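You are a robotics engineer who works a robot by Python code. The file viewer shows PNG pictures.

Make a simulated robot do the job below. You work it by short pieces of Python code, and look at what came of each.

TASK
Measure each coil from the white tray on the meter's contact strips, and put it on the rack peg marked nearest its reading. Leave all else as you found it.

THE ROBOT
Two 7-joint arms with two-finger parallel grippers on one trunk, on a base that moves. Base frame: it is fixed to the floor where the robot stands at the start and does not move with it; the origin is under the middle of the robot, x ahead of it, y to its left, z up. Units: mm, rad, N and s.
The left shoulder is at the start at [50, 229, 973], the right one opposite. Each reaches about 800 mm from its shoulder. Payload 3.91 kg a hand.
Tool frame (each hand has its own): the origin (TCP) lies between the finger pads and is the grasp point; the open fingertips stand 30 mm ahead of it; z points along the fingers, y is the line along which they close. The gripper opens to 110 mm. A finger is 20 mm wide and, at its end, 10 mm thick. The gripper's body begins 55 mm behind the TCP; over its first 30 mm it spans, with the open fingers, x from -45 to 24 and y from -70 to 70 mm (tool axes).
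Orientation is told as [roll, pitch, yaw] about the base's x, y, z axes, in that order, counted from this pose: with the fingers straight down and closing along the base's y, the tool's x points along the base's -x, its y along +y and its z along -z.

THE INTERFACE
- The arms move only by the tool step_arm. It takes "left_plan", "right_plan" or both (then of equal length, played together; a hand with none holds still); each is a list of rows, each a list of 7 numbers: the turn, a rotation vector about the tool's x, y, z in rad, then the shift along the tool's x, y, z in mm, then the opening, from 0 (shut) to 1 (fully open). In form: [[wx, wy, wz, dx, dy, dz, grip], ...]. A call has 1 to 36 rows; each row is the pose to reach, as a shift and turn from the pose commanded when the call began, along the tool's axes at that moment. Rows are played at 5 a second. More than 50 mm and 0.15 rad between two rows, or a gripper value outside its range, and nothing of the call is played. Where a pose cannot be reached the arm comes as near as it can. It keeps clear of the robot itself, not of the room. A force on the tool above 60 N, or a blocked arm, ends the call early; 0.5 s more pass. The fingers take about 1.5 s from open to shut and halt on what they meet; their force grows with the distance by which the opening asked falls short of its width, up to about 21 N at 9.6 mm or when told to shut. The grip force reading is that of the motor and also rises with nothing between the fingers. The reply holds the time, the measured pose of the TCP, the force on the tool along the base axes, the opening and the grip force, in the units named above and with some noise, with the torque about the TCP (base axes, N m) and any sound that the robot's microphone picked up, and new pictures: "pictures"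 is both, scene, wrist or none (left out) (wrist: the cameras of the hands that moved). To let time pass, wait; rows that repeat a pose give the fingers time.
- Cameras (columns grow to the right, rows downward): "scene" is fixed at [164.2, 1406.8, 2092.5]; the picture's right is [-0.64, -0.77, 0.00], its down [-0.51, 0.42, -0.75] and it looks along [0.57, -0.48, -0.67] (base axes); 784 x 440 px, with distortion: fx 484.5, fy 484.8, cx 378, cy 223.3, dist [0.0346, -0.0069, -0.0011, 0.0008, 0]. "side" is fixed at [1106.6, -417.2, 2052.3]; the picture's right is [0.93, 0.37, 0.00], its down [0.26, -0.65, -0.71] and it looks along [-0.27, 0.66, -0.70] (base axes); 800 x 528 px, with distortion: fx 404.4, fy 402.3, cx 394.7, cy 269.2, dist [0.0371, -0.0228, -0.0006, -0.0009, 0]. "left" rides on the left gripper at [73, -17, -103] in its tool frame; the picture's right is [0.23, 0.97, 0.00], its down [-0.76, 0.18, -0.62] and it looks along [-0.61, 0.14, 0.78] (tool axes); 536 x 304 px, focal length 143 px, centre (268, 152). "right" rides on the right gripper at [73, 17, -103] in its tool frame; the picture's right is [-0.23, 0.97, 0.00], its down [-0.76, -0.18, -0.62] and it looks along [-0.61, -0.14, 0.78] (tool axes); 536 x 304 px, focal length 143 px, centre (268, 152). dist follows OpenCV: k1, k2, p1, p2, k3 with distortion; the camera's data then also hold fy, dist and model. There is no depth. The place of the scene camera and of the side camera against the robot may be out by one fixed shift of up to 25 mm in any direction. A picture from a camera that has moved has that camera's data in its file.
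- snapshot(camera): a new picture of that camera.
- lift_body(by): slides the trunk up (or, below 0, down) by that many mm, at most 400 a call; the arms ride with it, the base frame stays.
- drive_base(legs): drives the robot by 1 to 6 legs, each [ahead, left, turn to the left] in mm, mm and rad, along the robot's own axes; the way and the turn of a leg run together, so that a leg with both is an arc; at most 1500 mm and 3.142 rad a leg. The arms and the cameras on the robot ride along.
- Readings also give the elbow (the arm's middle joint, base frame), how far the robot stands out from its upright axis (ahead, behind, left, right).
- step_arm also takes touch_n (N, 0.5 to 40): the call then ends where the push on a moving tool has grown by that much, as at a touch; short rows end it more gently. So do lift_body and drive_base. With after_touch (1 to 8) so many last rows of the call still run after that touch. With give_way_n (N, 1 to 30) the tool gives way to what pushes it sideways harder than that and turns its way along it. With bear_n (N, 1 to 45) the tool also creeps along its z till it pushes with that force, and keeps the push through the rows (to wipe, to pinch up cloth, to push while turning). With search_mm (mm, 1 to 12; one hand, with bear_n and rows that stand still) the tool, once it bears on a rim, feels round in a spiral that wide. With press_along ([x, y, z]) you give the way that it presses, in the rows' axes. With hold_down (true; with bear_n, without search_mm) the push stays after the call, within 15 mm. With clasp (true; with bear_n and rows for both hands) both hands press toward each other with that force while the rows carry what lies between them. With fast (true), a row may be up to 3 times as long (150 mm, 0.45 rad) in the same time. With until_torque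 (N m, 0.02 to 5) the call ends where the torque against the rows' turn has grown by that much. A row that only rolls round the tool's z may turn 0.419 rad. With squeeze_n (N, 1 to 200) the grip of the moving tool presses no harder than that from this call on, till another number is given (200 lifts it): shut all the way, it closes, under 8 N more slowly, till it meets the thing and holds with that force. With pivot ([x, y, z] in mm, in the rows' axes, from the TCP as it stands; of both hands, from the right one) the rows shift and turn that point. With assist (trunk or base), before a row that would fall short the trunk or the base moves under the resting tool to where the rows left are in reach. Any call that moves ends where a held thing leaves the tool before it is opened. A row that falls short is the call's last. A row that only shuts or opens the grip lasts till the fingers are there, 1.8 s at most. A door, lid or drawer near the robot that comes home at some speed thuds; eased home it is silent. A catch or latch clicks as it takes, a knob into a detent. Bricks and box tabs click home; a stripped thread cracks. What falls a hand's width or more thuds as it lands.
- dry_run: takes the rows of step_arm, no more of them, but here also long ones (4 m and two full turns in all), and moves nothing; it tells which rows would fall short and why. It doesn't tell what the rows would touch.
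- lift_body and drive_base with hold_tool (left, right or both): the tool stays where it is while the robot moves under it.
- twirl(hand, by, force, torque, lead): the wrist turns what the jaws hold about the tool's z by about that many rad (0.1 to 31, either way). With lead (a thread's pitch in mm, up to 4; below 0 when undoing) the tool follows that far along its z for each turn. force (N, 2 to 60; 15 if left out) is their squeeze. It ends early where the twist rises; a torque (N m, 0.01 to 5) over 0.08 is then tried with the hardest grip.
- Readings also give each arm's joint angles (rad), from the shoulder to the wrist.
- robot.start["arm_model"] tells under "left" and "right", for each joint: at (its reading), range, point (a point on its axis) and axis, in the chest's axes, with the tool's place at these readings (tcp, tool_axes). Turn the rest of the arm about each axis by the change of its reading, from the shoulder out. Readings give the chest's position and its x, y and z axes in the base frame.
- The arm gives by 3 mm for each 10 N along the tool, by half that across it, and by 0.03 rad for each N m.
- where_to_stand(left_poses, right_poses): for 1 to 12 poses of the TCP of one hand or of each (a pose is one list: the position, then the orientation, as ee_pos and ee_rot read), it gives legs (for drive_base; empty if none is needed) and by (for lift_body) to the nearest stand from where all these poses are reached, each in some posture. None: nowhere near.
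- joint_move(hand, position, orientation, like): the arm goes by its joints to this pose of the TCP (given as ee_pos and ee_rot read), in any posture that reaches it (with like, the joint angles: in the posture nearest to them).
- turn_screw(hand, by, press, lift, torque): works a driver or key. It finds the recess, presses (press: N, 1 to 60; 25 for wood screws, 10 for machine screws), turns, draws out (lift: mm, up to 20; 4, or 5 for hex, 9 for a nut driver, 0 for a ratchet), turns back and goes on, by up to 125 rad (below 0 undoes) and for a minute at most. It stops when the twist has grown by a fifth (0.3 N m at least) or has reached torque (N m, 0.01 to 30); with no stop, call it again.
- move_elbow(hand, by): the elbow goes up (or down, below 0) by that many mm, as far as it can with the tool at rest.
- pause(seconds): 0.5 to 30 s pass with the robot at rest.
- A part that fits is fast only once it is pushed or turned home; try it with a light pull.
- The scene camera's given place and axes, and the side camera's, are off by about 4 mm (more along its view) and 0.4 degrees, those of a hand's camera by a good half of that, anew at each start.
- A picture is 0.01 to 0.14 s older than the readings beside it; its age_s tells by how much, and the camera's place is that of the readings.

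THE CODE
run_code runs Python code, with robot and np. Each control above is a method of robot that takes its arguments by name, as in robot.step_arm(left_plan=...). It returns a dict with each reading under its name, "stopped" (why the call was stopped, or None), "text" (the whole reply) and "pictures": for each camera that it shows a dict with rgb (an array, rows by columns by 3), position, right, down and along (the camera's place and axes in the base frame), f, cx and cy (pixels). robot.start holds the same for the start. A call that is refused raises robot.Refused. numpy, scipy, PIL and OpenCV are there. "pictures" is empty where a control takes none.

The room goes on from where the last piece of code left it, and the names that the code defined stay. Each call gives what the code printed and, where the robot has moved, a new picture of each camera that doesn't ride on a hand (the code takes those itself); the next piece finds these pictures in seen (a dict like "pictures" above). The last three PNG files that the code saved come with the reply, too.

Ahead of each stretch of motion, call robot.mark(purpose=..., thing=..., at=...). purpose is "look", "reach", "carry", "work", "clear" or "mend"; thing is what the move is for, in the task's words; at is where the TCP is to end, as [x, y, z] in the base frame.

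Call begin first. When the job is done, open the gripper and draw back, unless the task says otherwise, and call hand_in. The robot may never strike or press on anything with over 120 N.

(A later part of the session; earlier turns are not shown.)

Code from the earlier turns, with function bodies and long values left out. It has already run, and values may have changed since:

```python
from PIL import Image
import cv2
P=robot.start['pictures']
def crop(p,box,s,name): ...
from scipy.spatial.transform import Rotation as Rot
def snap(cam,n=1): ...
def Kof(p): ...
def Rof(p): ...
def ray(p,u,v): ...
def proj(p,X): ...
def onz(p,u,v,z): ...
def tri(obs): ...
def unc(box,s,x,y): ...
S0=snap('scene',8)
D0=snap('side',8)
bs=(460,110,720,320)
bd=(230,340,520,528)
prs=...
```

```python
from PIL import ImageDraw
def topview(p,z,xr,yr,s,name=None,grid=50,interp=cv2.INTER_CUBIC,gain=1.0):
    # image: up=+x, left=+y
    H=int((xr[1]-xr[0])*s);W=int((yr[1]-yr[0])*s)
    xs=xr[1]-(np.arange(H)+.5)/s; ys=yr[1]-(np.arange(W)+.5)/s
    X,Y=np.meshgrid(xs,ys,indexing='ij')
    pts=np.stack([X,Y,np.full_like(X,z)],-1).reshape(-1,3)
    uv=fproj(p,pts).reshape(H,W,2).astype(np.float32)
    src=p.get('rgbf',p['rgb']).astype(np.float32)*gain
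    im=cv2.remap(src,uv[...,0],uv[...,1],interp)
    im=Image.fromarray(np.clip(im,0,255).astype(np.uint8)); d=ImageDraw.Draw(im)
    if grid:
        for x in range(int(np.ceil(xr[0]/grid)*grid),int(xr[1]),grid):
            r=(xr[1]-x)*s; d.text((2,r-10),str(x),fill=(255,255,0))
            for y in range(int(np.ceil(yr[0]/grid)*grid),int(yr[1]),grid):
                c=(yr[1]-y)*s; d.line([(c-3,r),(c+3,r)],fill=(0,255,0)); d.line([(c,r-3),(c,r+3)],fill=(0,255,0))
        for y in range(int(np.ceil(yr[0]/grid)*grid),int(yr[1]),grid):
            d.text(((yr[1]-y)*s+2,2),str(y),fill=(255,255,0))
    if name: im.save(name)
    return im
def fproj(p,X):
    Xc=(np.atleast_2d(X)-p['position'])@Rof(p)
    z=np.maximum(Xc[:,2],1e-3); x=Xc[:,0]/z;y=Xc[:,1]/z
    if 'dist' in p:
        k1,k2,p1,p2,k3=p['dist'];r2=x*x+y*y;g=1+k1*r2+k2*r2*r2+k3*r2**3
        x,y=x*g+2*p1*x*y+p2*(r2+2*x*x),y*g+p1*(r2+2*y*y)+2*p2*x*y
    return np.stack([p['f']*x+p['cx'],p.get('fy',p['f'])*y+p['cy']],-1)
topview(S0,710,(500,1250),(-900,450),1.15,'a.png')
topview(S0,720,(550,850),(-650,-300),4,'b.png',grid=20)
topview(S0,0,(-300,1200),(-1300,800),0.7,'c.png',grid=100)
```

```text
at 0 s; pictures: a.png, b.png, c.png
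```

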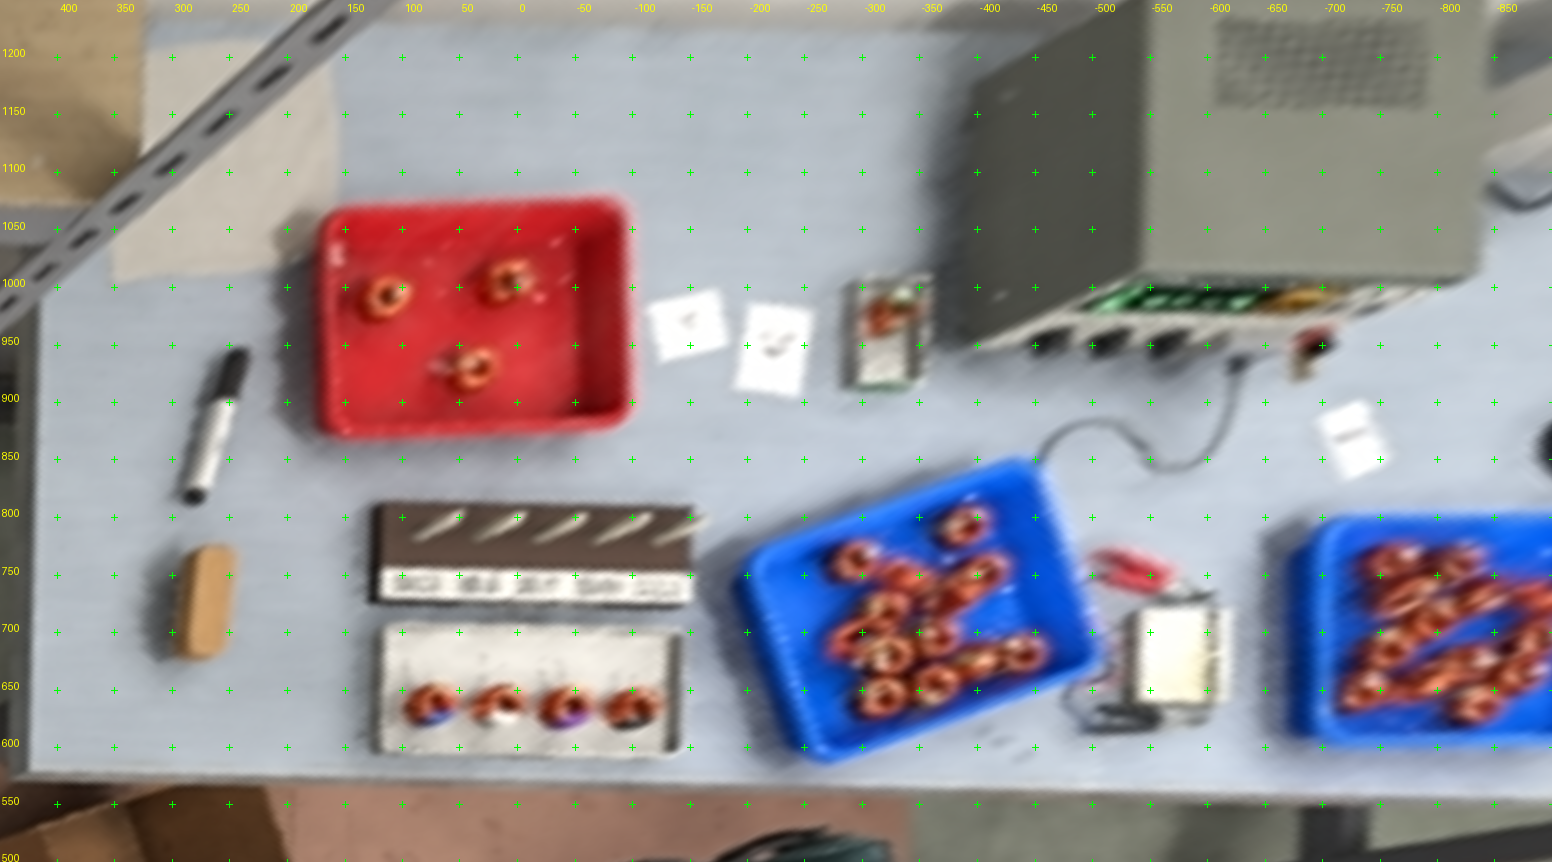

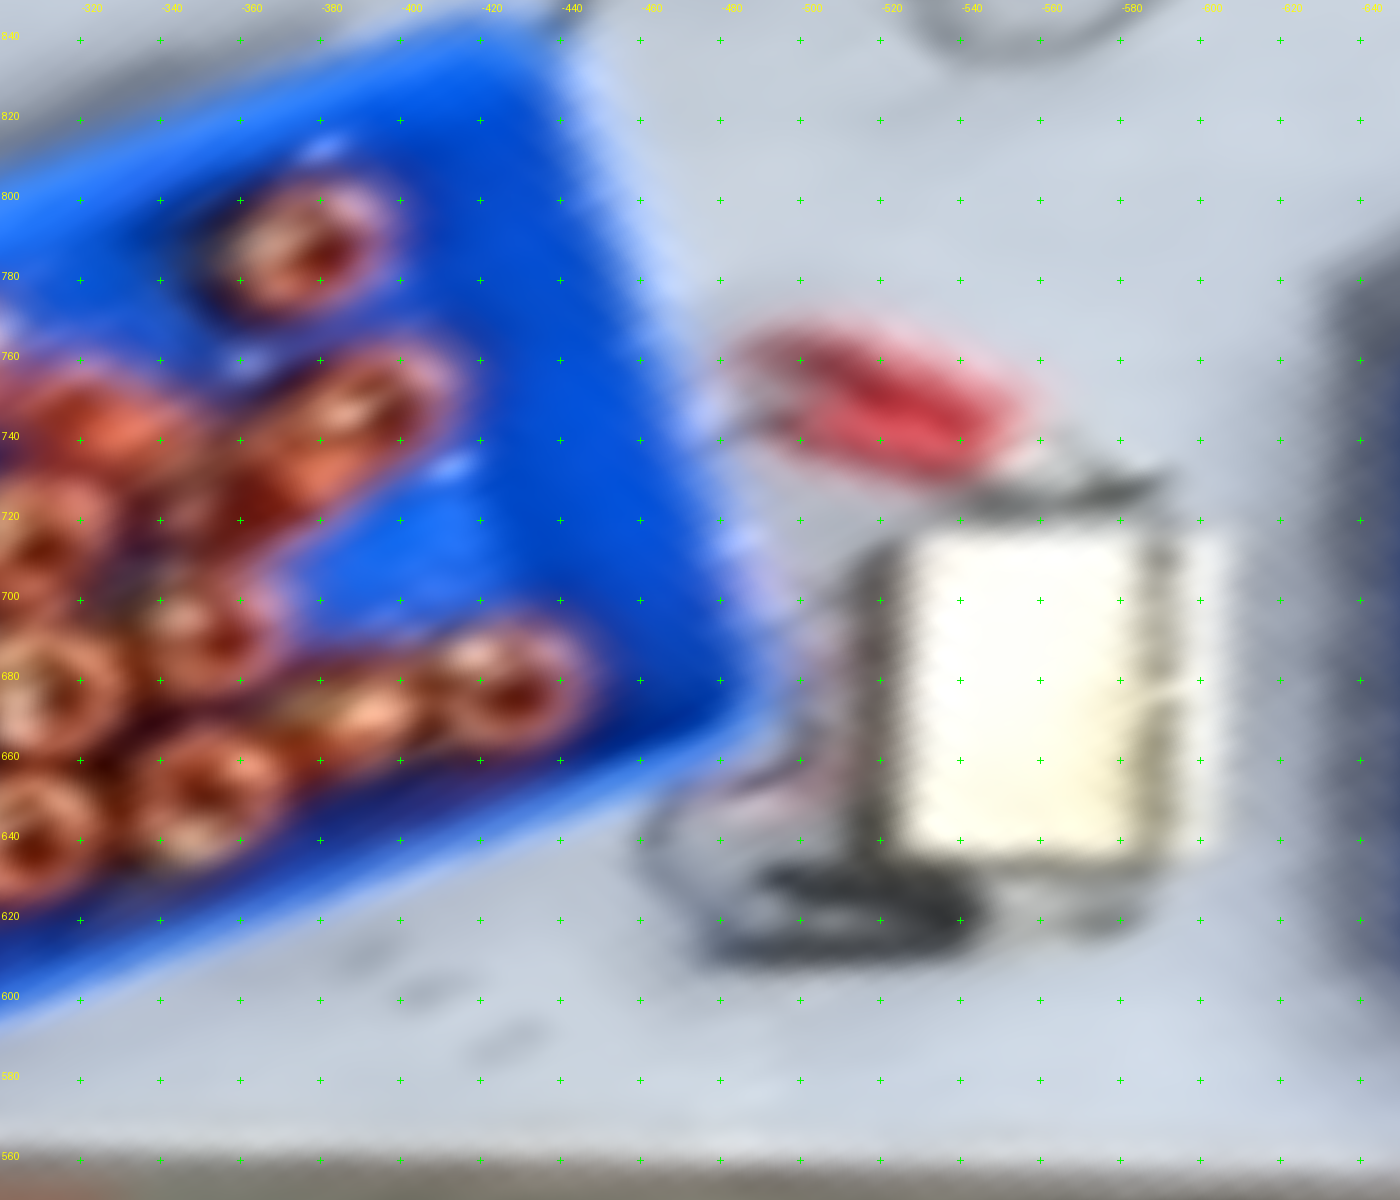

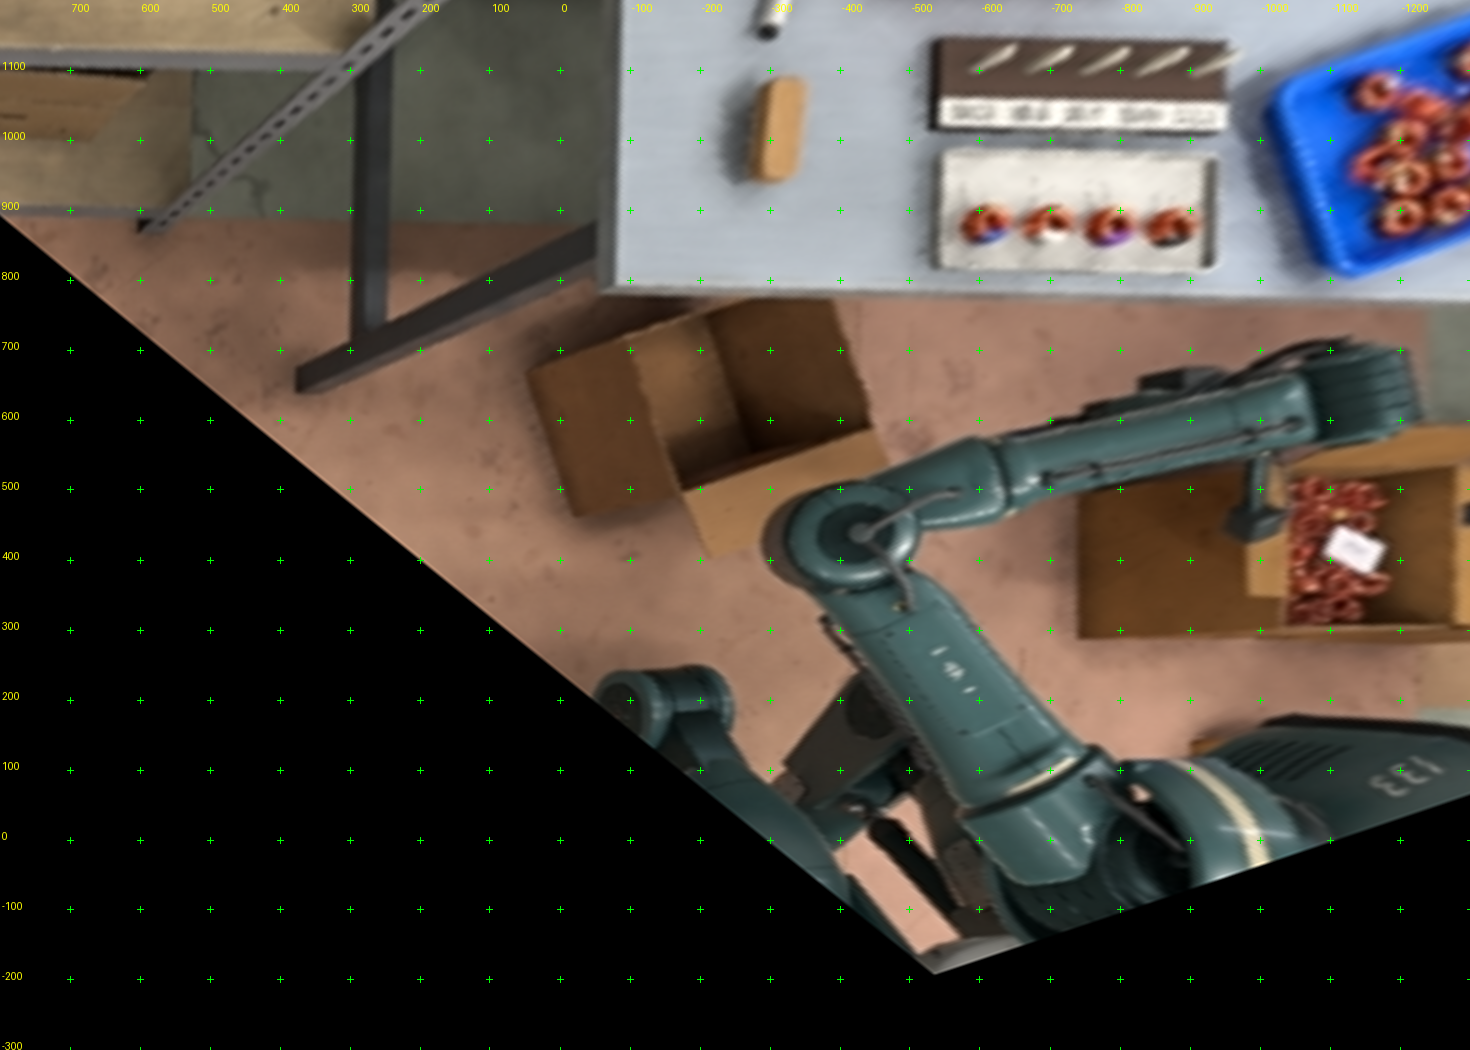

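```python
L0=snap('left',8);R0=snap('right',8)
f3=lambda x,y: unc((0,0),3,x,y)
print('flap corner +y',tri([(L0,*f3(685,124)),(R0,*f3(938,167)),(S0,589,374)]))
print('flap corner -y',tri([(L0,*f3(509,148)),(R0,*f3(798,259))]))
print('box top +y',tri([(L0,*f3(704,200)),(R0,*f3(958,222))]))
print('box bottom',onz(L0,*f3(722,181),0))
print('table leg',tri([(L0,*f3(882,317)),(R0,*f3(1112,248)),(S0,489,421)]))
print('blue bin',tri([(L0,*f3(1000,302)),(R0,*f3(1297,162))]), onz(L0,*f3(1043,105),0),onz(L0,*f3(978,267),0))
print('coil box',onz(R0,*f3(558,195),0),onz(R0,*f3(610,297),0),onz(R0,*f3(434,128),0))
print('foot tip',onz(R0,*f3(875,42),20), onz(D0,240,430,10),onz(D0,206,482,10))
crop(D0,(20,230,400,528),4,'a.png')
poses=[[631,77,738,0,0,0],[628,-95,738,0,0,0],[778,88,738,0,0,0],[778,88,810,0,0,0],[774,-116,738,0,0,0],[676,-555,745,0,0,-1.57],[676,-555,820,0,0,-1.57]]
r=robot.where_to_stand(right_poses=poses); print(r)
im=Image.fromarray(L0['rgb']).crop((0,190,130,290)).rotate(180).resize((1300,1000),Image.BICUBIC); im.save('b.png')
```

```text
flap corner +y (array([404.2, -43.3, 183. ]), [np.float64(32.65840855437589), np.float64(31.10782096669693), np.float64(62.39920363116986)])
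flap corner -y (array([ 451.6, -286.8,  208.5]), [np.float64(3.4480375547416497), np.float64(3.4480375547416537)])
box top +y (array([456.5, -16.8, 199.1]), [np.float64(1.5803597077482874), np.float64(1.5803597077482163)])
box bottom [454.7 -19.8   0. ]
table leg (array([639.8, 364.7, -15.6]), [np.float64(2.8405631625212413), np.float64(5.402087083446905), np.float64(7.971560806361119)])
blue bin (array([498.6, 511.1, 174.9]), [np.float64(2.54010527623565), np.float64(2.5401052762356646)]) [218.7 504.3   0. ] [485.1 519.9   0. ]
coil box [ 273.  -738.3    0. ] [ 478.8 -738.3    0. ] [ 126.7 -899.1    0. ]
foot tip [198.5 -98.   20. ] [ 36.1 131.   10. ] [  45.4 -129.3   10. ]
{'stopped': None, 'text': 'legs: [[75.0, -225.0, 0.0], [0.0, 0.0, 1.571]]\nby: 0.0', 'legs': [[75.0, -225.0, 0.0], [0.0, 0.0, 1.571]], 'by': 0.0, 'pictures': {}}
at 0 s; pictures: scene, side, a.png, b.png
```

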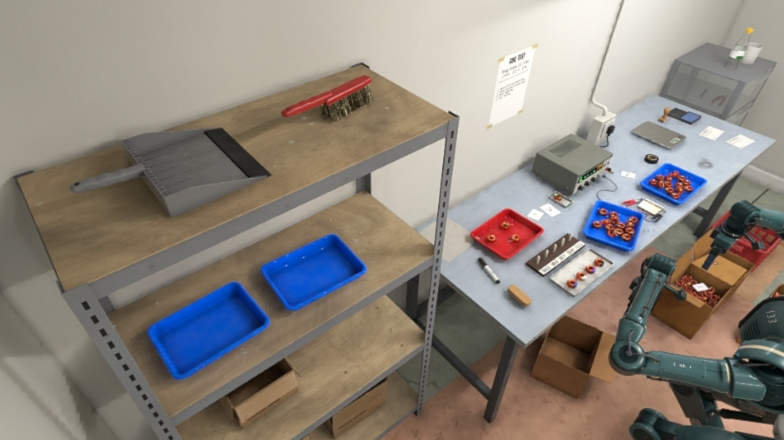

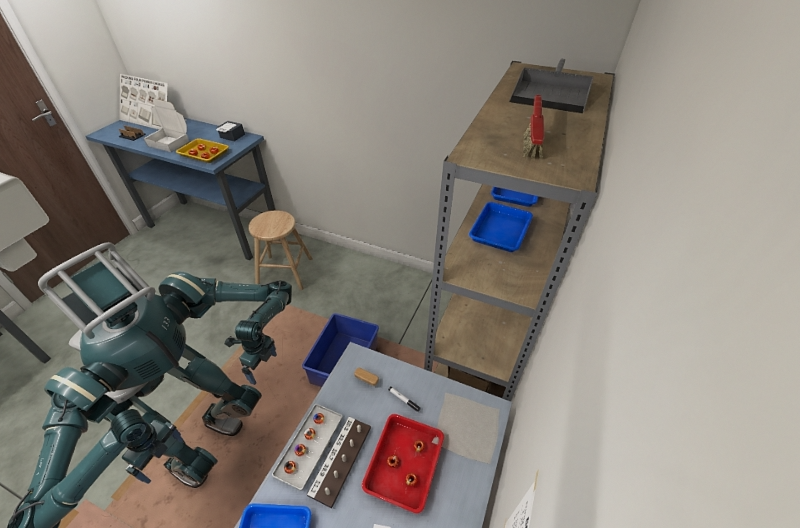

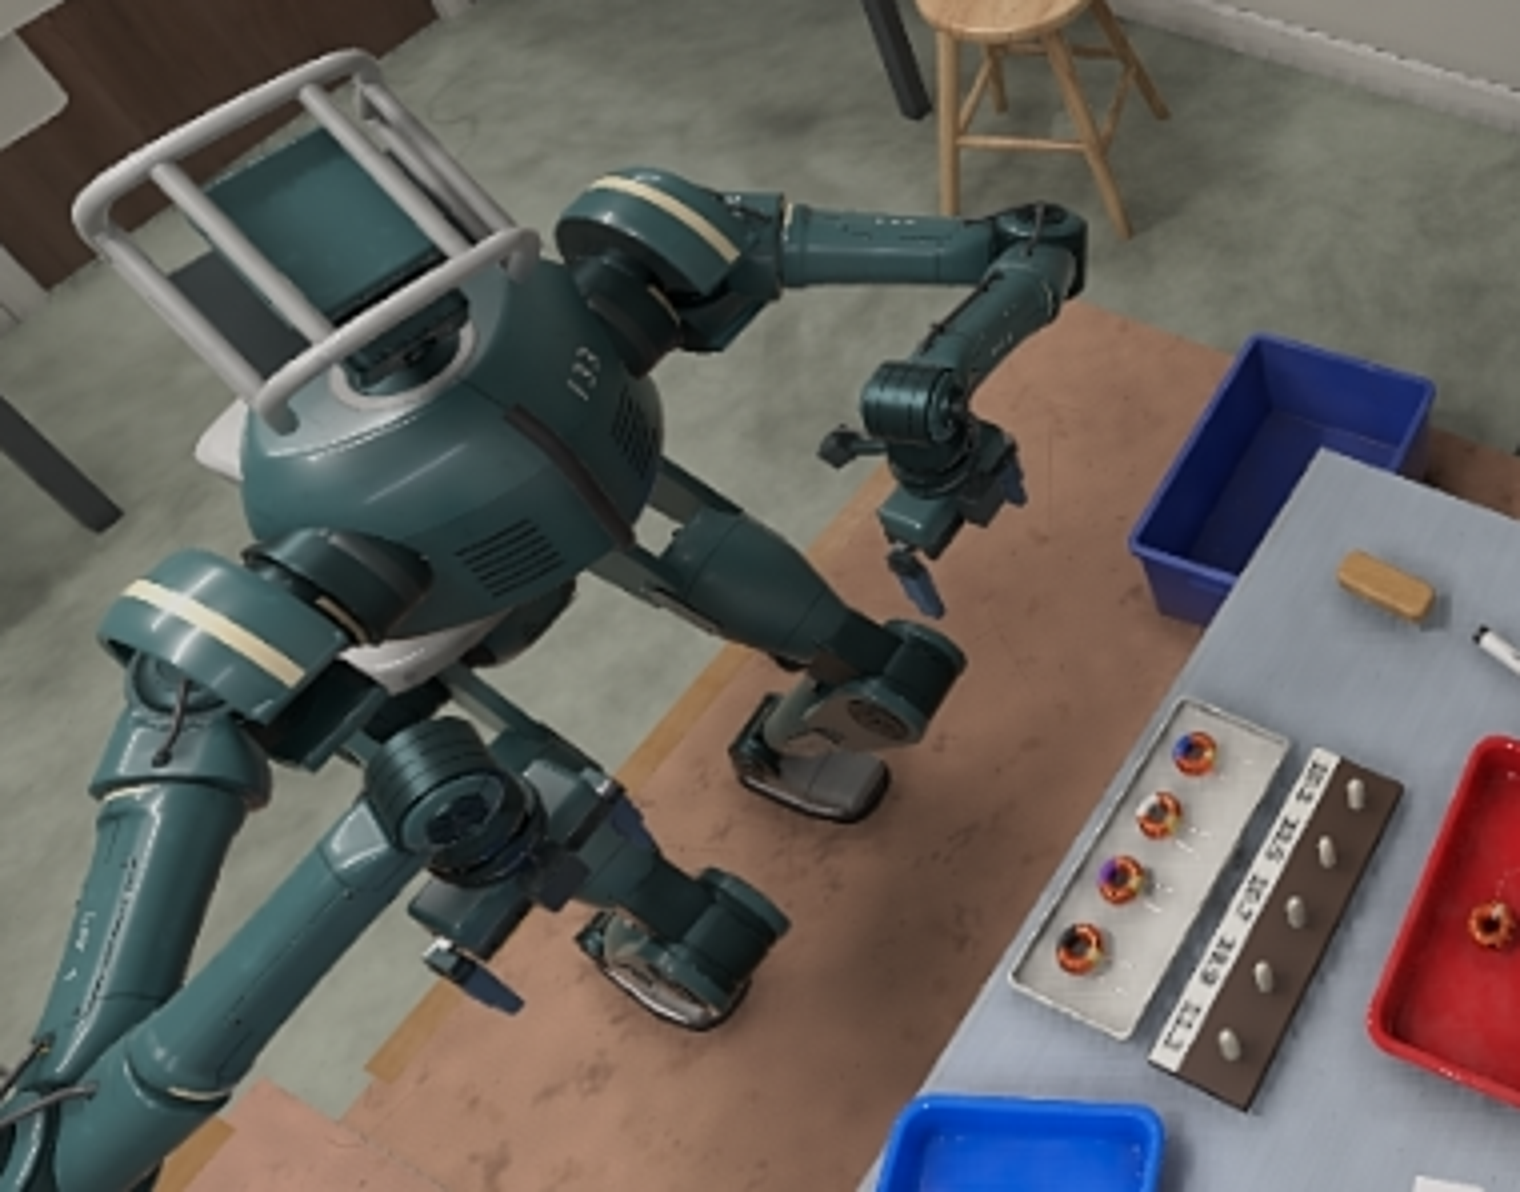

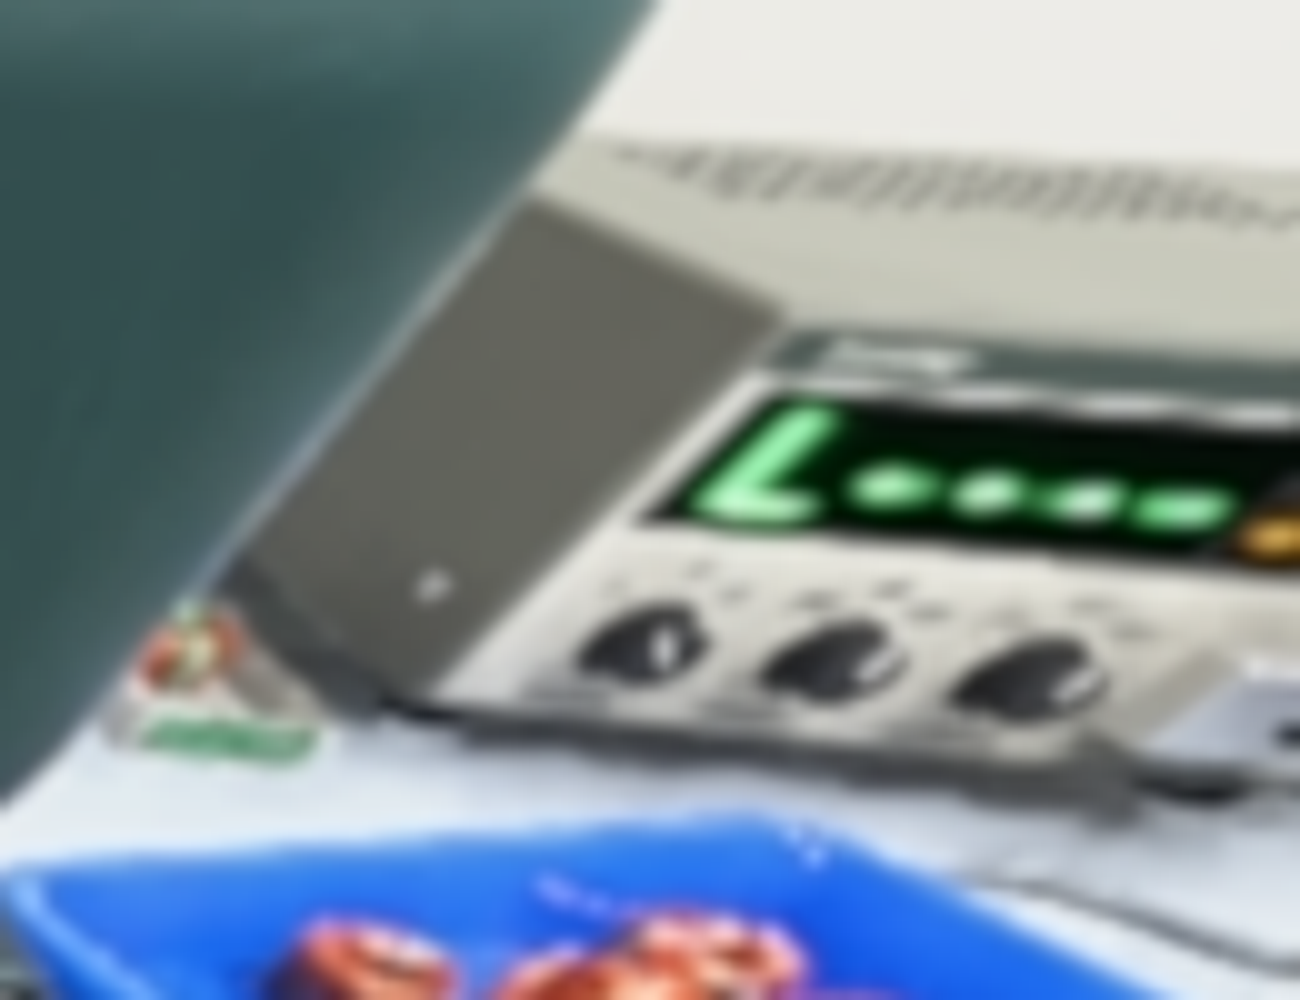

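```python
from scipy.optimize import least_squares
AM=robot.start['arm_model']
Rd=np.diag([-1.,1,-1])
def Rrpy(rpy): return Rot.from_euler('xyz',rpy).as_matrix()@Rd
def rpyR(R): return Rot.from_matrix(R@Rd).as_euler('xyz')
def fk(h,q):
    m=AM[h];R=np.eye(3);t=np.zeros(3);pts=[]
    for i in range(7):
        a=np.array(m['axis'][i]);a=a/np.linalg.norm(a);p=np.array(m['point'][i])
        pts.append(R@p+t)
        Ri=Rot.from_rotvec(a*(q[i]-m['at'][i])).as_matrix()
        t=R@(p-Ri@p)+t;R=R@Ri
    return R@np.array(m['tcp'])+t,R@np.array(m['tool_axes']).T,np.array(pts)
def ik(h,pos,R,chest,head=0,q0=None):
    m=AM[h];lo,hi=np.array(m['range']).T
    Rz=Rot.from_euler('z',head).as_matrix()
    p=Rz.T@(np.array(pos)-chest);R=Rz.T@R
    q0=np.clip(m['at'] if q0 is None else q0,lo+.021,hi-.021)
    def f(q):
        t,Rq,_=fk(h,q)
        return np.r_[t-p,300*Rot.from_matrix(Rq@R.T).as_rotvec(),0.5*(q-q0)]
    s=least_squares(f,q0,bounds=(lo+.02,hi-.02))
    return s.x,np.linalg.norm(s.fun[:6])
print('knee',tri([(S0,648,425),(D0,250,398)]), tri([(R0,*f3(875,42)),(D0,212,470)]))
print('flap',tri([(L0,*f3(685,124)),(R0,*f3(938,167))]))
np.set_printoptions(precision=2,suppress=True)
for ch,hd in [((230,40,973),0),((200,60,973),0),((170,0,973),0.3),((230,40,1030),0)]:
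    print(ch,hd)
    for ps in poses:
        q,e=ik('right',ps[:3],Rrpy(ps[3:]),np.array(ch),hd)
        print(ps,q,round(e,1),fk('right',q)[2][3]+ch)
```

```text
knee (array([192.5, 154.8, 409.8]), [np.float64(3.900528999158826), np.float64(3.90052899915888)]) (array([ 221.1, -140.2,  364.2]), [np.float64(4.572420551201621), np.float64(4.572420551201676)])
flap (array([370.5, -48.2, 208.9]), [np.float64(1.1599336623214371), np.float64(1.1599336623214347)])
(230, 40, 973) 0
[631, 77, 738, 0, 0, 0] [ 1.25  0.14 -1.36  1.65 -1.88  1.75 -1.7 ] 0.0 [ 575.18 -214.36  879.7 ]
[628, -95, 738, 0, 0, 0] [ 1.15  0.68 -1.23  2.   -1.84  1.76 -1.9 ] 0.0 [ 514.33 -368.39  876.11]
[778, 88, 738, 0, 0, 0] [ 1.39 -0.09 -1.37  0.86 -1.85  1.61 -2.22] 0.0 [ 582.37 -140.17  921.33]
[778, 88, 810, 0, 0, 0] [ 1.51 -0.1  -1.32  0.87 -1.78  1.72 -2.2 ] 0.0 [ 586.4  -139.98  958.88]
[774, -116, 738, 0, 0, 0] [ 1.3   0.49 -1.27  1.35 -1.84  1.68 -2.33] 0.0 [ 553.3  -318.5   902.16]
[676, -555, 745, 0, 0, -1.57] [ 1.13  1.26 -1.07  1.1  -1.72  1.58 -1.76] 0.0 [ 385.29 -478.63  934.16]
[676, -555, 820, 0, 0, -1.57] [ 1.29  1.25 -1.03  1.1  -1.78  1.78 -1.77] 0.0 [ 391.18 -478.29  952.21]
(200, 60, 973) 0
[631, 77, 738, 0, 0, 0] [ 1.26  0.19 -1.34  1.59 -1.87  1.74 -1.8 ] 0.0 [ 545.19 -207.76  884.45]
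[628, -95, 738, 0, 0, 0] [ 1.17  0.7  -1.22  1.9  -1.84  1.74 -2.02] 0.0 [ 482.39 -353.93  882.01]
[778, 88, 738, 0, 0, 0] [ 1.41 -0.13 -1.37  0.67 -1.84  1.58 -2.36] 0.0 [ 551.83 -110.08  929.31]
[778, 88, 810, 0, 0, 0] [ 1.53 -0.13 -1.33  0.69 -1.79  1.7  -2.35] 0.0 [ 555.05 -110.88  966.32]
[774, -116, 738, 0, 0, 0] [ 1.33  0.46 -1.28  1.18 -1.84  1.65 -2.46] 0.0 [ 529.14 -289.48  909.41]
[676, -555, 745, 0, 0, -1.57] [ 1.24  1.11 -1.11  0.81 -1.79  1.6  -1.9 ] 0.0 [ 398.91 -438.51  932.11]
[676, -555, 820, 0, 0, -1.57] [ 1.42  1.11 -1.1   0.81 -1.85  1.76 -1.91] 0.0 [ 403.7  -438.53  958.55]
(170, 0, 973) 0.3
[631, 77, 738, 0, 0, 0] [ 1.24  0.39 -1.28  1.63 -1.87  1.74 -1.67] 0.0 [ 499.97 -328.18  882.12]
[628, -95, 738, 0, 0, 0] [ 1.1   0.93 -1.15  2.   -1.81  1.72 -1.84] 0.0 [ 402.45 -465.83  888.72]
[778, 88, 738, 0, 0, 0] [ 1.39  0.16 -1.32  0.83 -1.85  1.61 -2.2 ] 0.0 [ 524.9  -259.52  922.18]
[778, 88, 810, 0, 0, 0] [ 1.5   0.16 -1.29  0.84 -1.8   1.73 -2.19] 0.0 [ 528.7  -260.02  958.  ]
[774, -116, 738, 0, 0, 0] [ 1.25  0.76 -1.19  1.37 -1.83  1.67 -2.29] 0.0 [ 447.57 -429.01  904.53]
[676, -555, 745, 0, 0, -1.57] [ 1.08  1.62 -1.24  1.2  -1.49  1.43 -1.69] 0.0 [ 226.82 -539.52  976.67]
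[676, -555, 820, 0, 0, -1.57] [ 1.2   1.62 -1.1   1.2  -1.59  1.67 -1.69] 0.0 [ 225.17 -539.47  980.75]
(230, 40, 1030) 0
[631, 77, 738, 0, 0, 0] [ 1.15  0.15 -1.42  1.61 -1.98  1.67 -1.73] 0.0 [ 564.01 -215.26  907.  ]
[628, -95, 738, 0, 0, 0] [ 1.06  0.68 -1.3   1.95 -1.96  1.66 -1.94] 0.0 [ 503.5  -367.98  909.59]
[778, 88, 738, 0, 0, 0] [ 1.3  -0.12 -1.41  0.78 -1.89  1.51 -2.25] 0.0 [ 575.24 -132.71  951.61]
[778, 88, 810, 0, 0, 0] [ 1.41 -0.09 -1.36  0.86 -1.84  1.64 -2.21] 0.0 [ 583.68 -140.95  985.82]
[774, -116, 738, 0, 0, 0] [ 1.21  0.48 -1.31  1.3  -1.9   1.57 -2.36] 0.0 [ 548.   -314.15  935.17]
[676, -555, 745, 0, 0, -1.57] [ 1.03  1.22 -1.1   1.05 -1.7   1.45 -1.78] 0.0 [ 389.15 -474.52  974.8 ]
[676, -555, 820, 0, 0, -1.57] [ 1.17  1.26 -1.06  1.11 -1.73  1.63 -1.76] 0.0 [ 385.52 -479.11  995.64]
at 0 s; pictures: none, as the robot has not moved
```

```python
ch=np.array([195,-10,973.]);hd=0.2
for ps in poses:
    q,e=ik('right',ps[:3],Rrpy(ps[3:]),ch,hd); print(ps,q,round(e,1))
for ps in [[465,190,850,0,0,0],[480,210,850,0,0,-.1],[500,230,830,0,0,-.1],[480,210,800,0,0,-.1]]:
    q,e=ik('left',ps[:3],Rrpy(ps[3:]),ch,hd); print(ps,q,round(e,1))
# display location
ds=lambda x,y: unc(bs,5,x,y)
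dl=lambda x,y: (130-(x+.5)/10-.5, 290-(y+.5)/10-.5)
print(tri([(S0,*ds(603,345)),(L0,*dl(765,470))]), tri([(S0,*ds(672,306)),(L0,*dl(1185,510))]))
```

```text
[631, 77, 738, 0, 0, 0] [ 1.26  0.23 -1.32  1.58 -1.88  1.74 -1.66] 0.0
[628, -95, 738, 0, 0, 0] [ 1.13  0.77 -1.19  1.99 -1.83  1.75 -1.8 ] 0.0
[778, 88, 738, 0, 0, 0] [ 1.4  -0.01 -1.35  0.76 -1.85  1.6  -2.2 ] 0.0
[778, 88, 810, 0, 0, 0] [ 1.52 -0.   -1.31  0.77 -1.8   1.71 -2.19] 0.0
[774, -116, 738, 0, 0, 0] [ 1.27  0.62 -1.23  1.37 -1.84  1.68 -2.25] 0.0
[676, -555, 745, 0, 0, -1.57] [ 1.07  1.54 -1.17  1.3  -1.56  1.47 -1.62] 0.0
[676, -555, 820, 0, 0, -1.57] [ 1.19  1.54 -1.05  1.3  -1.62  1.7  -1.62] 0.0
[465, 190, 850, 0, 0, 0] [ 1.3   0.7  -1.01  2.33  1.68 -1.99  1.4 ] 0.0
[480, 210, 850, 0, 0, -0.1] [ 1.29  0.76 -1.    2.29  1.66 -1.99  1.19] 0.0
[500, 230, 830, 0, 0, -0.1] [ 1.22  0.8  -1.    2.23  1.56 -1.97  1.05] 0.0
[480, 210, 800, 0, 0, -0.1] [ 1.16  0.79 -1.06  2.31  1.49 -1.92  1.14] 0.0
(array([ 947.93, -419.89,  782.84]), [np.float64(1.5601527253779628), np.float64(1.5601527253778629)]) (array([ 943.04, -521.58,  781.73]), [np.float64(1.5568824955854301), np.float64(1.55688249558529)])
at 0 s; pictures: none, as the robot has not moved
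```

```python
robot.mark(purpose="reach",thing="coils on the white tray",at=[572,-197,891])
r=robot.drive_base(legs=[[194,-32,0.2]])
print(r['text'])
L1=snap('left',8);R1=snap('right',8)
crop(L1,(0,0,536,304),3,'a.png');crop(R1,(0,0,536,304),3,'b.png')
```

```text
clock: 4.1
left_ee_pos: [455.7, 143.2, 847.9]
left_ee_rot: [0.0, 0.001, 0.068]
left_contact_force: [-0.2, 0.0, -0.6]
left_torque: [0.0, -0.02, 0.01]
left_finger_gap: 110.0
left_gripper_force: 0.1
left_joint angles: [1.307, 0.579, -1.037, 1.979, 1.511, -2.011, 1.326]
left_elbow: [351.7, 395.9, 912.3]
right_ee_pos: [419.0, -232.2, 890.8]
right_ee_rot: [0.001, 0.0, 0.068]
right_contact_force: [-1.1, -0.5, 0.8]
right_torque: [0.01, 0.01, 0.02]
right_finger_gap: 110.0
right_gripper_force: 0.2
right_joint angles: [1.356, 1.052, -0.908, 2.227, -1.354, 2.011, -1.953]
right_elbow: [315.8, -484.3, 952.6]
trunk travel left (down, up): [-193.0, 310.0]
robot x, y, heading: [72.5, -10.1, 0.067]
stands out: [442.0, 295.0, 453.0, 560.0]
chest position: [68.0, -7.9, 973.0]
chest axes: [[0.9977, 0.068, 0.0], [-0.068, 0.9977, 0.0], [0.0, 0.0, 1.0]]
stops so far: 1
stopped in leg 1: the robot was blocked (the scanner: something stands in the base's way); the commanded pose is now the measured one
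at 4 s; pictures: scene, side, a.png, b.png
```

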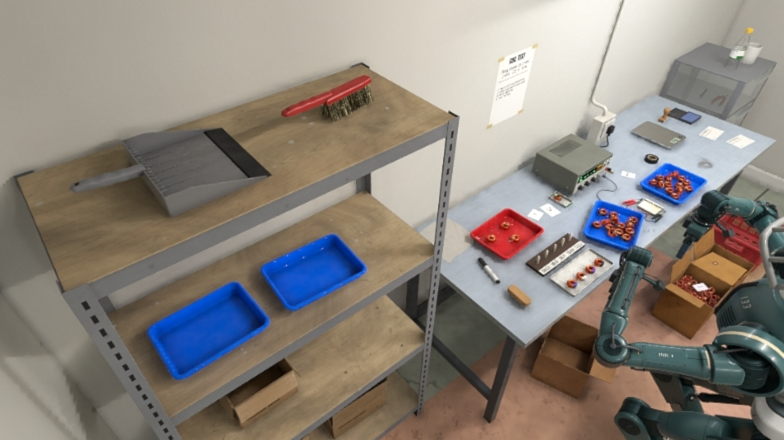

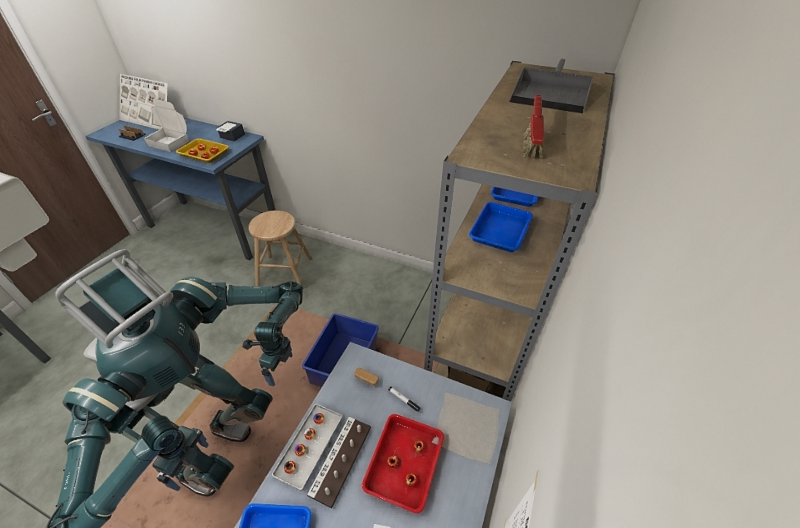

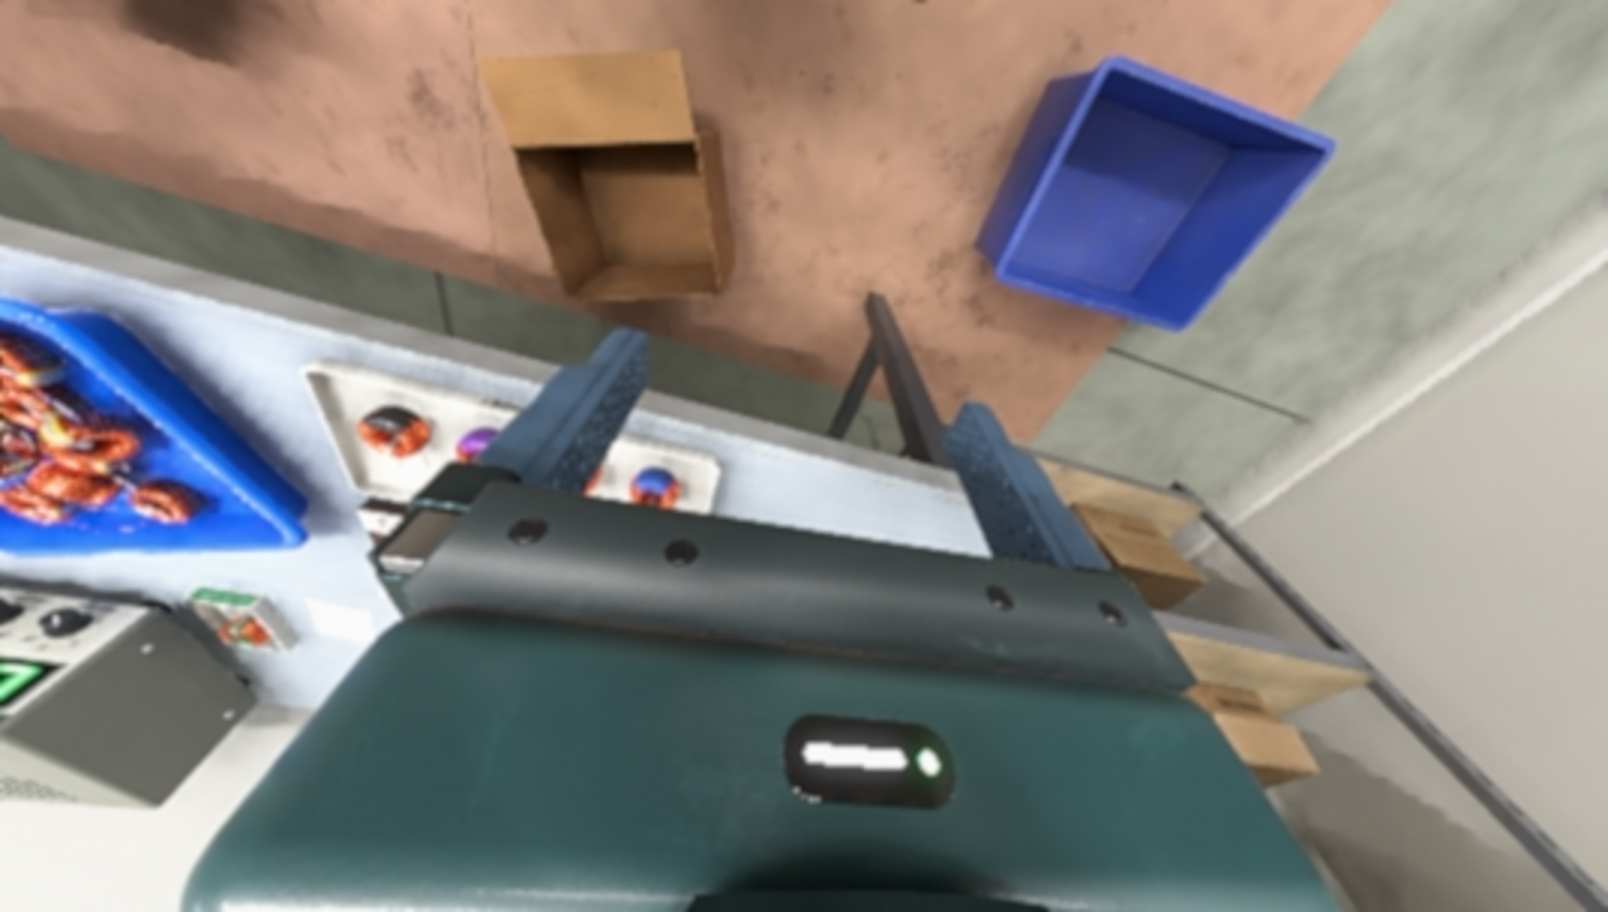

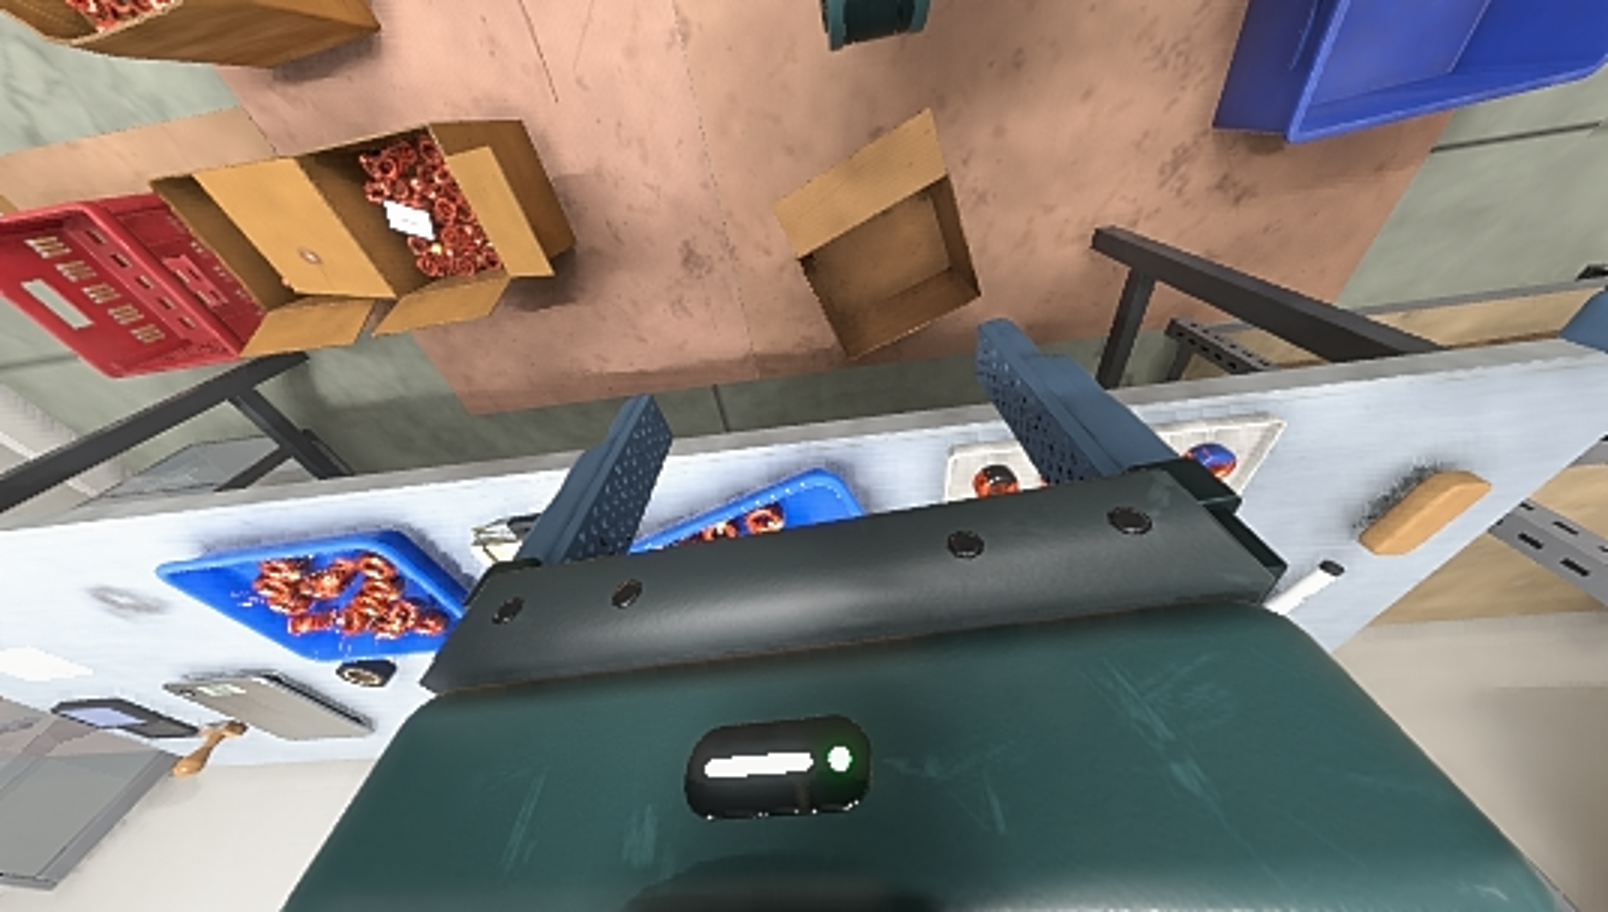

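```python
print('flap',tri([(L1,*f3(679,51)),(R1,*f3(930,108))]), tri([(L1,*f3(478,60)),(R1,*f3(775,208))]))
print('c4',tri([(L1,*f3(393,431)),(R1,*f3(994,481))]),'c1',tri([(L1,*f3(654,487)),(R1,*f3(1211,461))]))
print('trayB',tri([(L1,*f3(306,368)),(R1,*f3(950,449))]),'trayA',tri([(L1,*f3(718,458)),(R1,*f3(1285,418))]))
print(robot.where_to_stand(right_poses=poses)['text'])
for ps in ([poses[2]],[poses[5]],[poses[4]],[poses[2],poses[5]],[poses[4],poses[5]],[[760,60,738,0,0,0],[660,-540,745,0,0,-1.57]],[[740,40,738,0,0,0],[660,-540,745,0,0,-1.57]]):
    print(ps,robot.where_to_stand(right_poses=ps)['text'])
for ps in ([poses[2]],[poses[4]],[poses[2],poses[4]]):
    print('L',ps,robot.where_to_stand(left_poses=ps)['text'])
for q4 in (0.035,0.2,0.3,0.4,0.5,0.7,0.9):
    q=np.array(AM['right']['at']);q[3]=q4;pts=fk('right',q)[2];print(q4,np.linalg.norm(pts[5]-pts[1]))
```

```text
flap (array([368.33, -45.87, 218.56]), [np.float64(3.2304199479383087), np.float64(3.2304199479383424)]) (array([ 451.8 , -284.5 ,  222.01]), [np.float64(1.8444087119108235), np.float64(1.8444087119109136)])
c4 (array([622.75, -95.31, 712.62]), [np.float64(3.3816308246348448), np.float64(3.381630824634622)]) c1 (array([621.64,  77.74, 717.15]), [np.float64(1.4934069595101325), np.float64(1.49340695951027)])
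trayB (array([ 584.91, -134.23,  710.14]), [np.float64(5.38884780716009), np.float64(5.3888478071601735)]) trayA (array([585.08, 118.17, 714.21]), [np.float64(0.09645893554517877), np.float64(0.09645893554516355)])
legs: [[0.0, -300.0, 0.0], [0.0, 0.0, 1.571]]
by: 0.0
[[778, 88, 738, 0, 0, 0]] legs: [[0.0, 75.0, 0.0], [0.0, 0.0, 1.047]]
by: 0.0
[[676, -555, 745, 0, 0, -1.57]] legs: [[0.0, -225.0, 0.0], [0.0, 0.0, 0.262]]
by: 0.0
[[774, -116, 738, 0, 0, 0]] legs: [[0.0, 75.0, 0.0], [0.0, 0.0, 1.047]]
by: 0.0
[[778, 88, 738, 0, 0, 0], [676, -555, 745, 0, 0, -1.57]] legs: [[0.0, -300.0, 0.0], [0.0, 0.0, 1.571]]
by: 0.0
[[774, -116, 738, 0, 0, 0], [676, -555, 745, 0, 0, -1.57]] legs: [[0.0, -225.0, 0.0], [0.0, 0.0, 1.047]]
by: 0.0
[[760, 60, 738, 0, 0, 0], [660, -540, 745, 0, 0, -1.57]] legs: [[0.0, -225.0, 0.0], [0.0, 0.0, 1.571]]
by: 0.0
[[740, 40, 738, 0, 0, 0], [660, -540, 745, 0, 0, -1.57]] legs: [[0.0, -225.0, 0.0], [0.0, 0.0, 1.047]]
by: 0.0
L [[778, 88, 738, 0, 0, 0]] legs: [[0.0, 75.0, 0.0], [0.0, 0.0, -1.047]]
by: 0.0
L [[774, -116, 738, 0, 0, 0]] legs: [[0.0, -225.0, 0.0], [0.0, 0.0, -1.047]]
by: 0.0
L [[778, 88, 738, 0, 0, 0], [774, -116, 738, 0, 0, 0]] legs: [[0.0, 75.0, 0.0], [0.0, 0.0, -1.571]]
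by: 0.0
0.035 610.544075261181
0.2 610.8810486500121
0.3 609.0623882950177
0.4 605.7218012197468
0.5 600.8676440190392
0.7 586.6709481822627
0.9 566.6142782803954
at 4 s; pictures: scene, side
```

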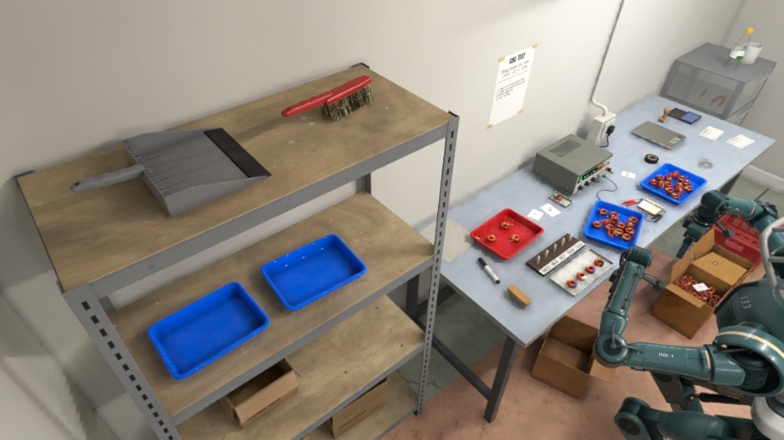

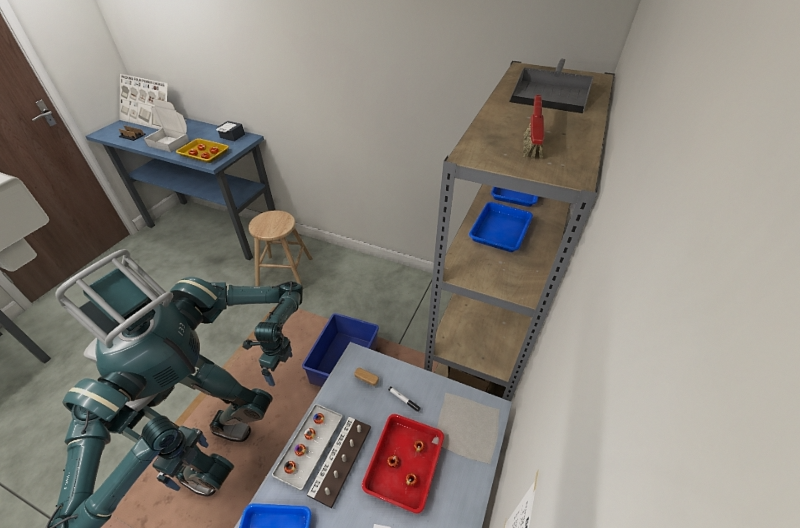

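```python
ch=np.array([62,-75,973.]);hd=0.85
poses=[[622,78,738,0,0,0],[620,-95,738,0,0,0],[620,-95,820,0,0,0],[770,88,738,0,0,0],[770,88,810,0,0,0],[766,-116,738,0,0,0],[668,-555,745,0,0,-1.57],[668,-555,820,0,0,-1.57],[645,-320,830,0,0,-.8]]
for ps in poses:
    q,e=ik('right',ps[:3],Rrpy(ps[3:]),ch,hd); print(ps,q,round(e,1))
Rz=Rot.from_euler('z',hd).as_matrix()
for ps in [[400,125,850,0,0,0],[400,50,850,0,0,0],[350,50,850,0,0,0],[380,80,820,0,0,0],[450,150,850,0,0,-.1],[330,100,850,0,0,0]]:
    q,e=ik('left',ps[:3],Rrpy(ps[3:]),ch,hd); print(ps,q,round(e,1),Rz@fk('left',q)[2][3]+ch)
```

```text
[622, 78, 738, 0, 0, 0] [ 1.13  0.96 -1.11  1.64 -1.81  1.68 -1.69] 0.0
[620, -95, 738, 0, 0, 0] [ 1.05  1.55 -1.2   1.98 -1.64  1.44 -1.86] 0.0
[620, -95, 820, 0, 0, 0] [ 1.19  1.55 -1.06  1.98 -1.52  1.69 -1.86] 0.0
[770, 88, 738, 0, 0, 0] [ 1.34  0.73 -1.21  0.82 -1.84  1.6  -2.24] 0.0
[770, 88, 810, 0, 0, 0] [ 1.47  0.73 -1.2   0.83 -1.83  1.74 -2.23] 0.0
[766, -116, 738, 0, 0, 0] [ 1.08  1.33 -1.09  1.32 -1.68  1.54 -2.33] 0.0
[668, -555, 745, 0, 0, -1.57] [ 1.51  2.11 -1.71  1.07 -1.45  1.42 -1.77] 0.0
[668, -555, 820, 0, 0, -1.57] [ 1.47  2.12 -1.44  1.07 -1.55  1.64 -1.76] 0.0
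[645, -320, 830, 0, 0, -0.8] [ 1.41  2.09 -1.34  1.83 -1.47  1.63 -1.74] 0.0
[400, 125, 850, 0, 0, 0] [ 1.46 -0.15 -1.24  1.46  1.42 -1.9   0.72] 0.0 [172.09 297.3  946.46]
[400, 50, 850, 0, 0, 0] [ 1.47 -0.32 -1.27  1.44  1.42 -1.89  0.86] 0.0 [198.99 254.05 948.69]
[350, 50, 850, 0, 0, 0] [ 1.43 -0.22 -1.25  1.68  1.46 -1.93  1.01] 0.0 [183.88 278.29 936.73]
[380, 80, 820, 0, 0, 0] [ 1.39 -0.19 -1.3   1.57  1.39 -1.87  0.86] 0.0 [177.43 285.26 925.07]
[450, 150, 850, 0, 0, -0.1] [ 1.51 -0.24 -1.26  1.16  1.38 -1.85  0.41] 0.0 [188.03 275.26 962.14]
[330, 100, 850, 0, 0, 0] [ 1.41 -0.07 -1.22  1.79  1.48 -1.95  0.96] 0.0 [153.63 317.26 930.13]
at 4 s; pictures: none, as the robot has not moved
```

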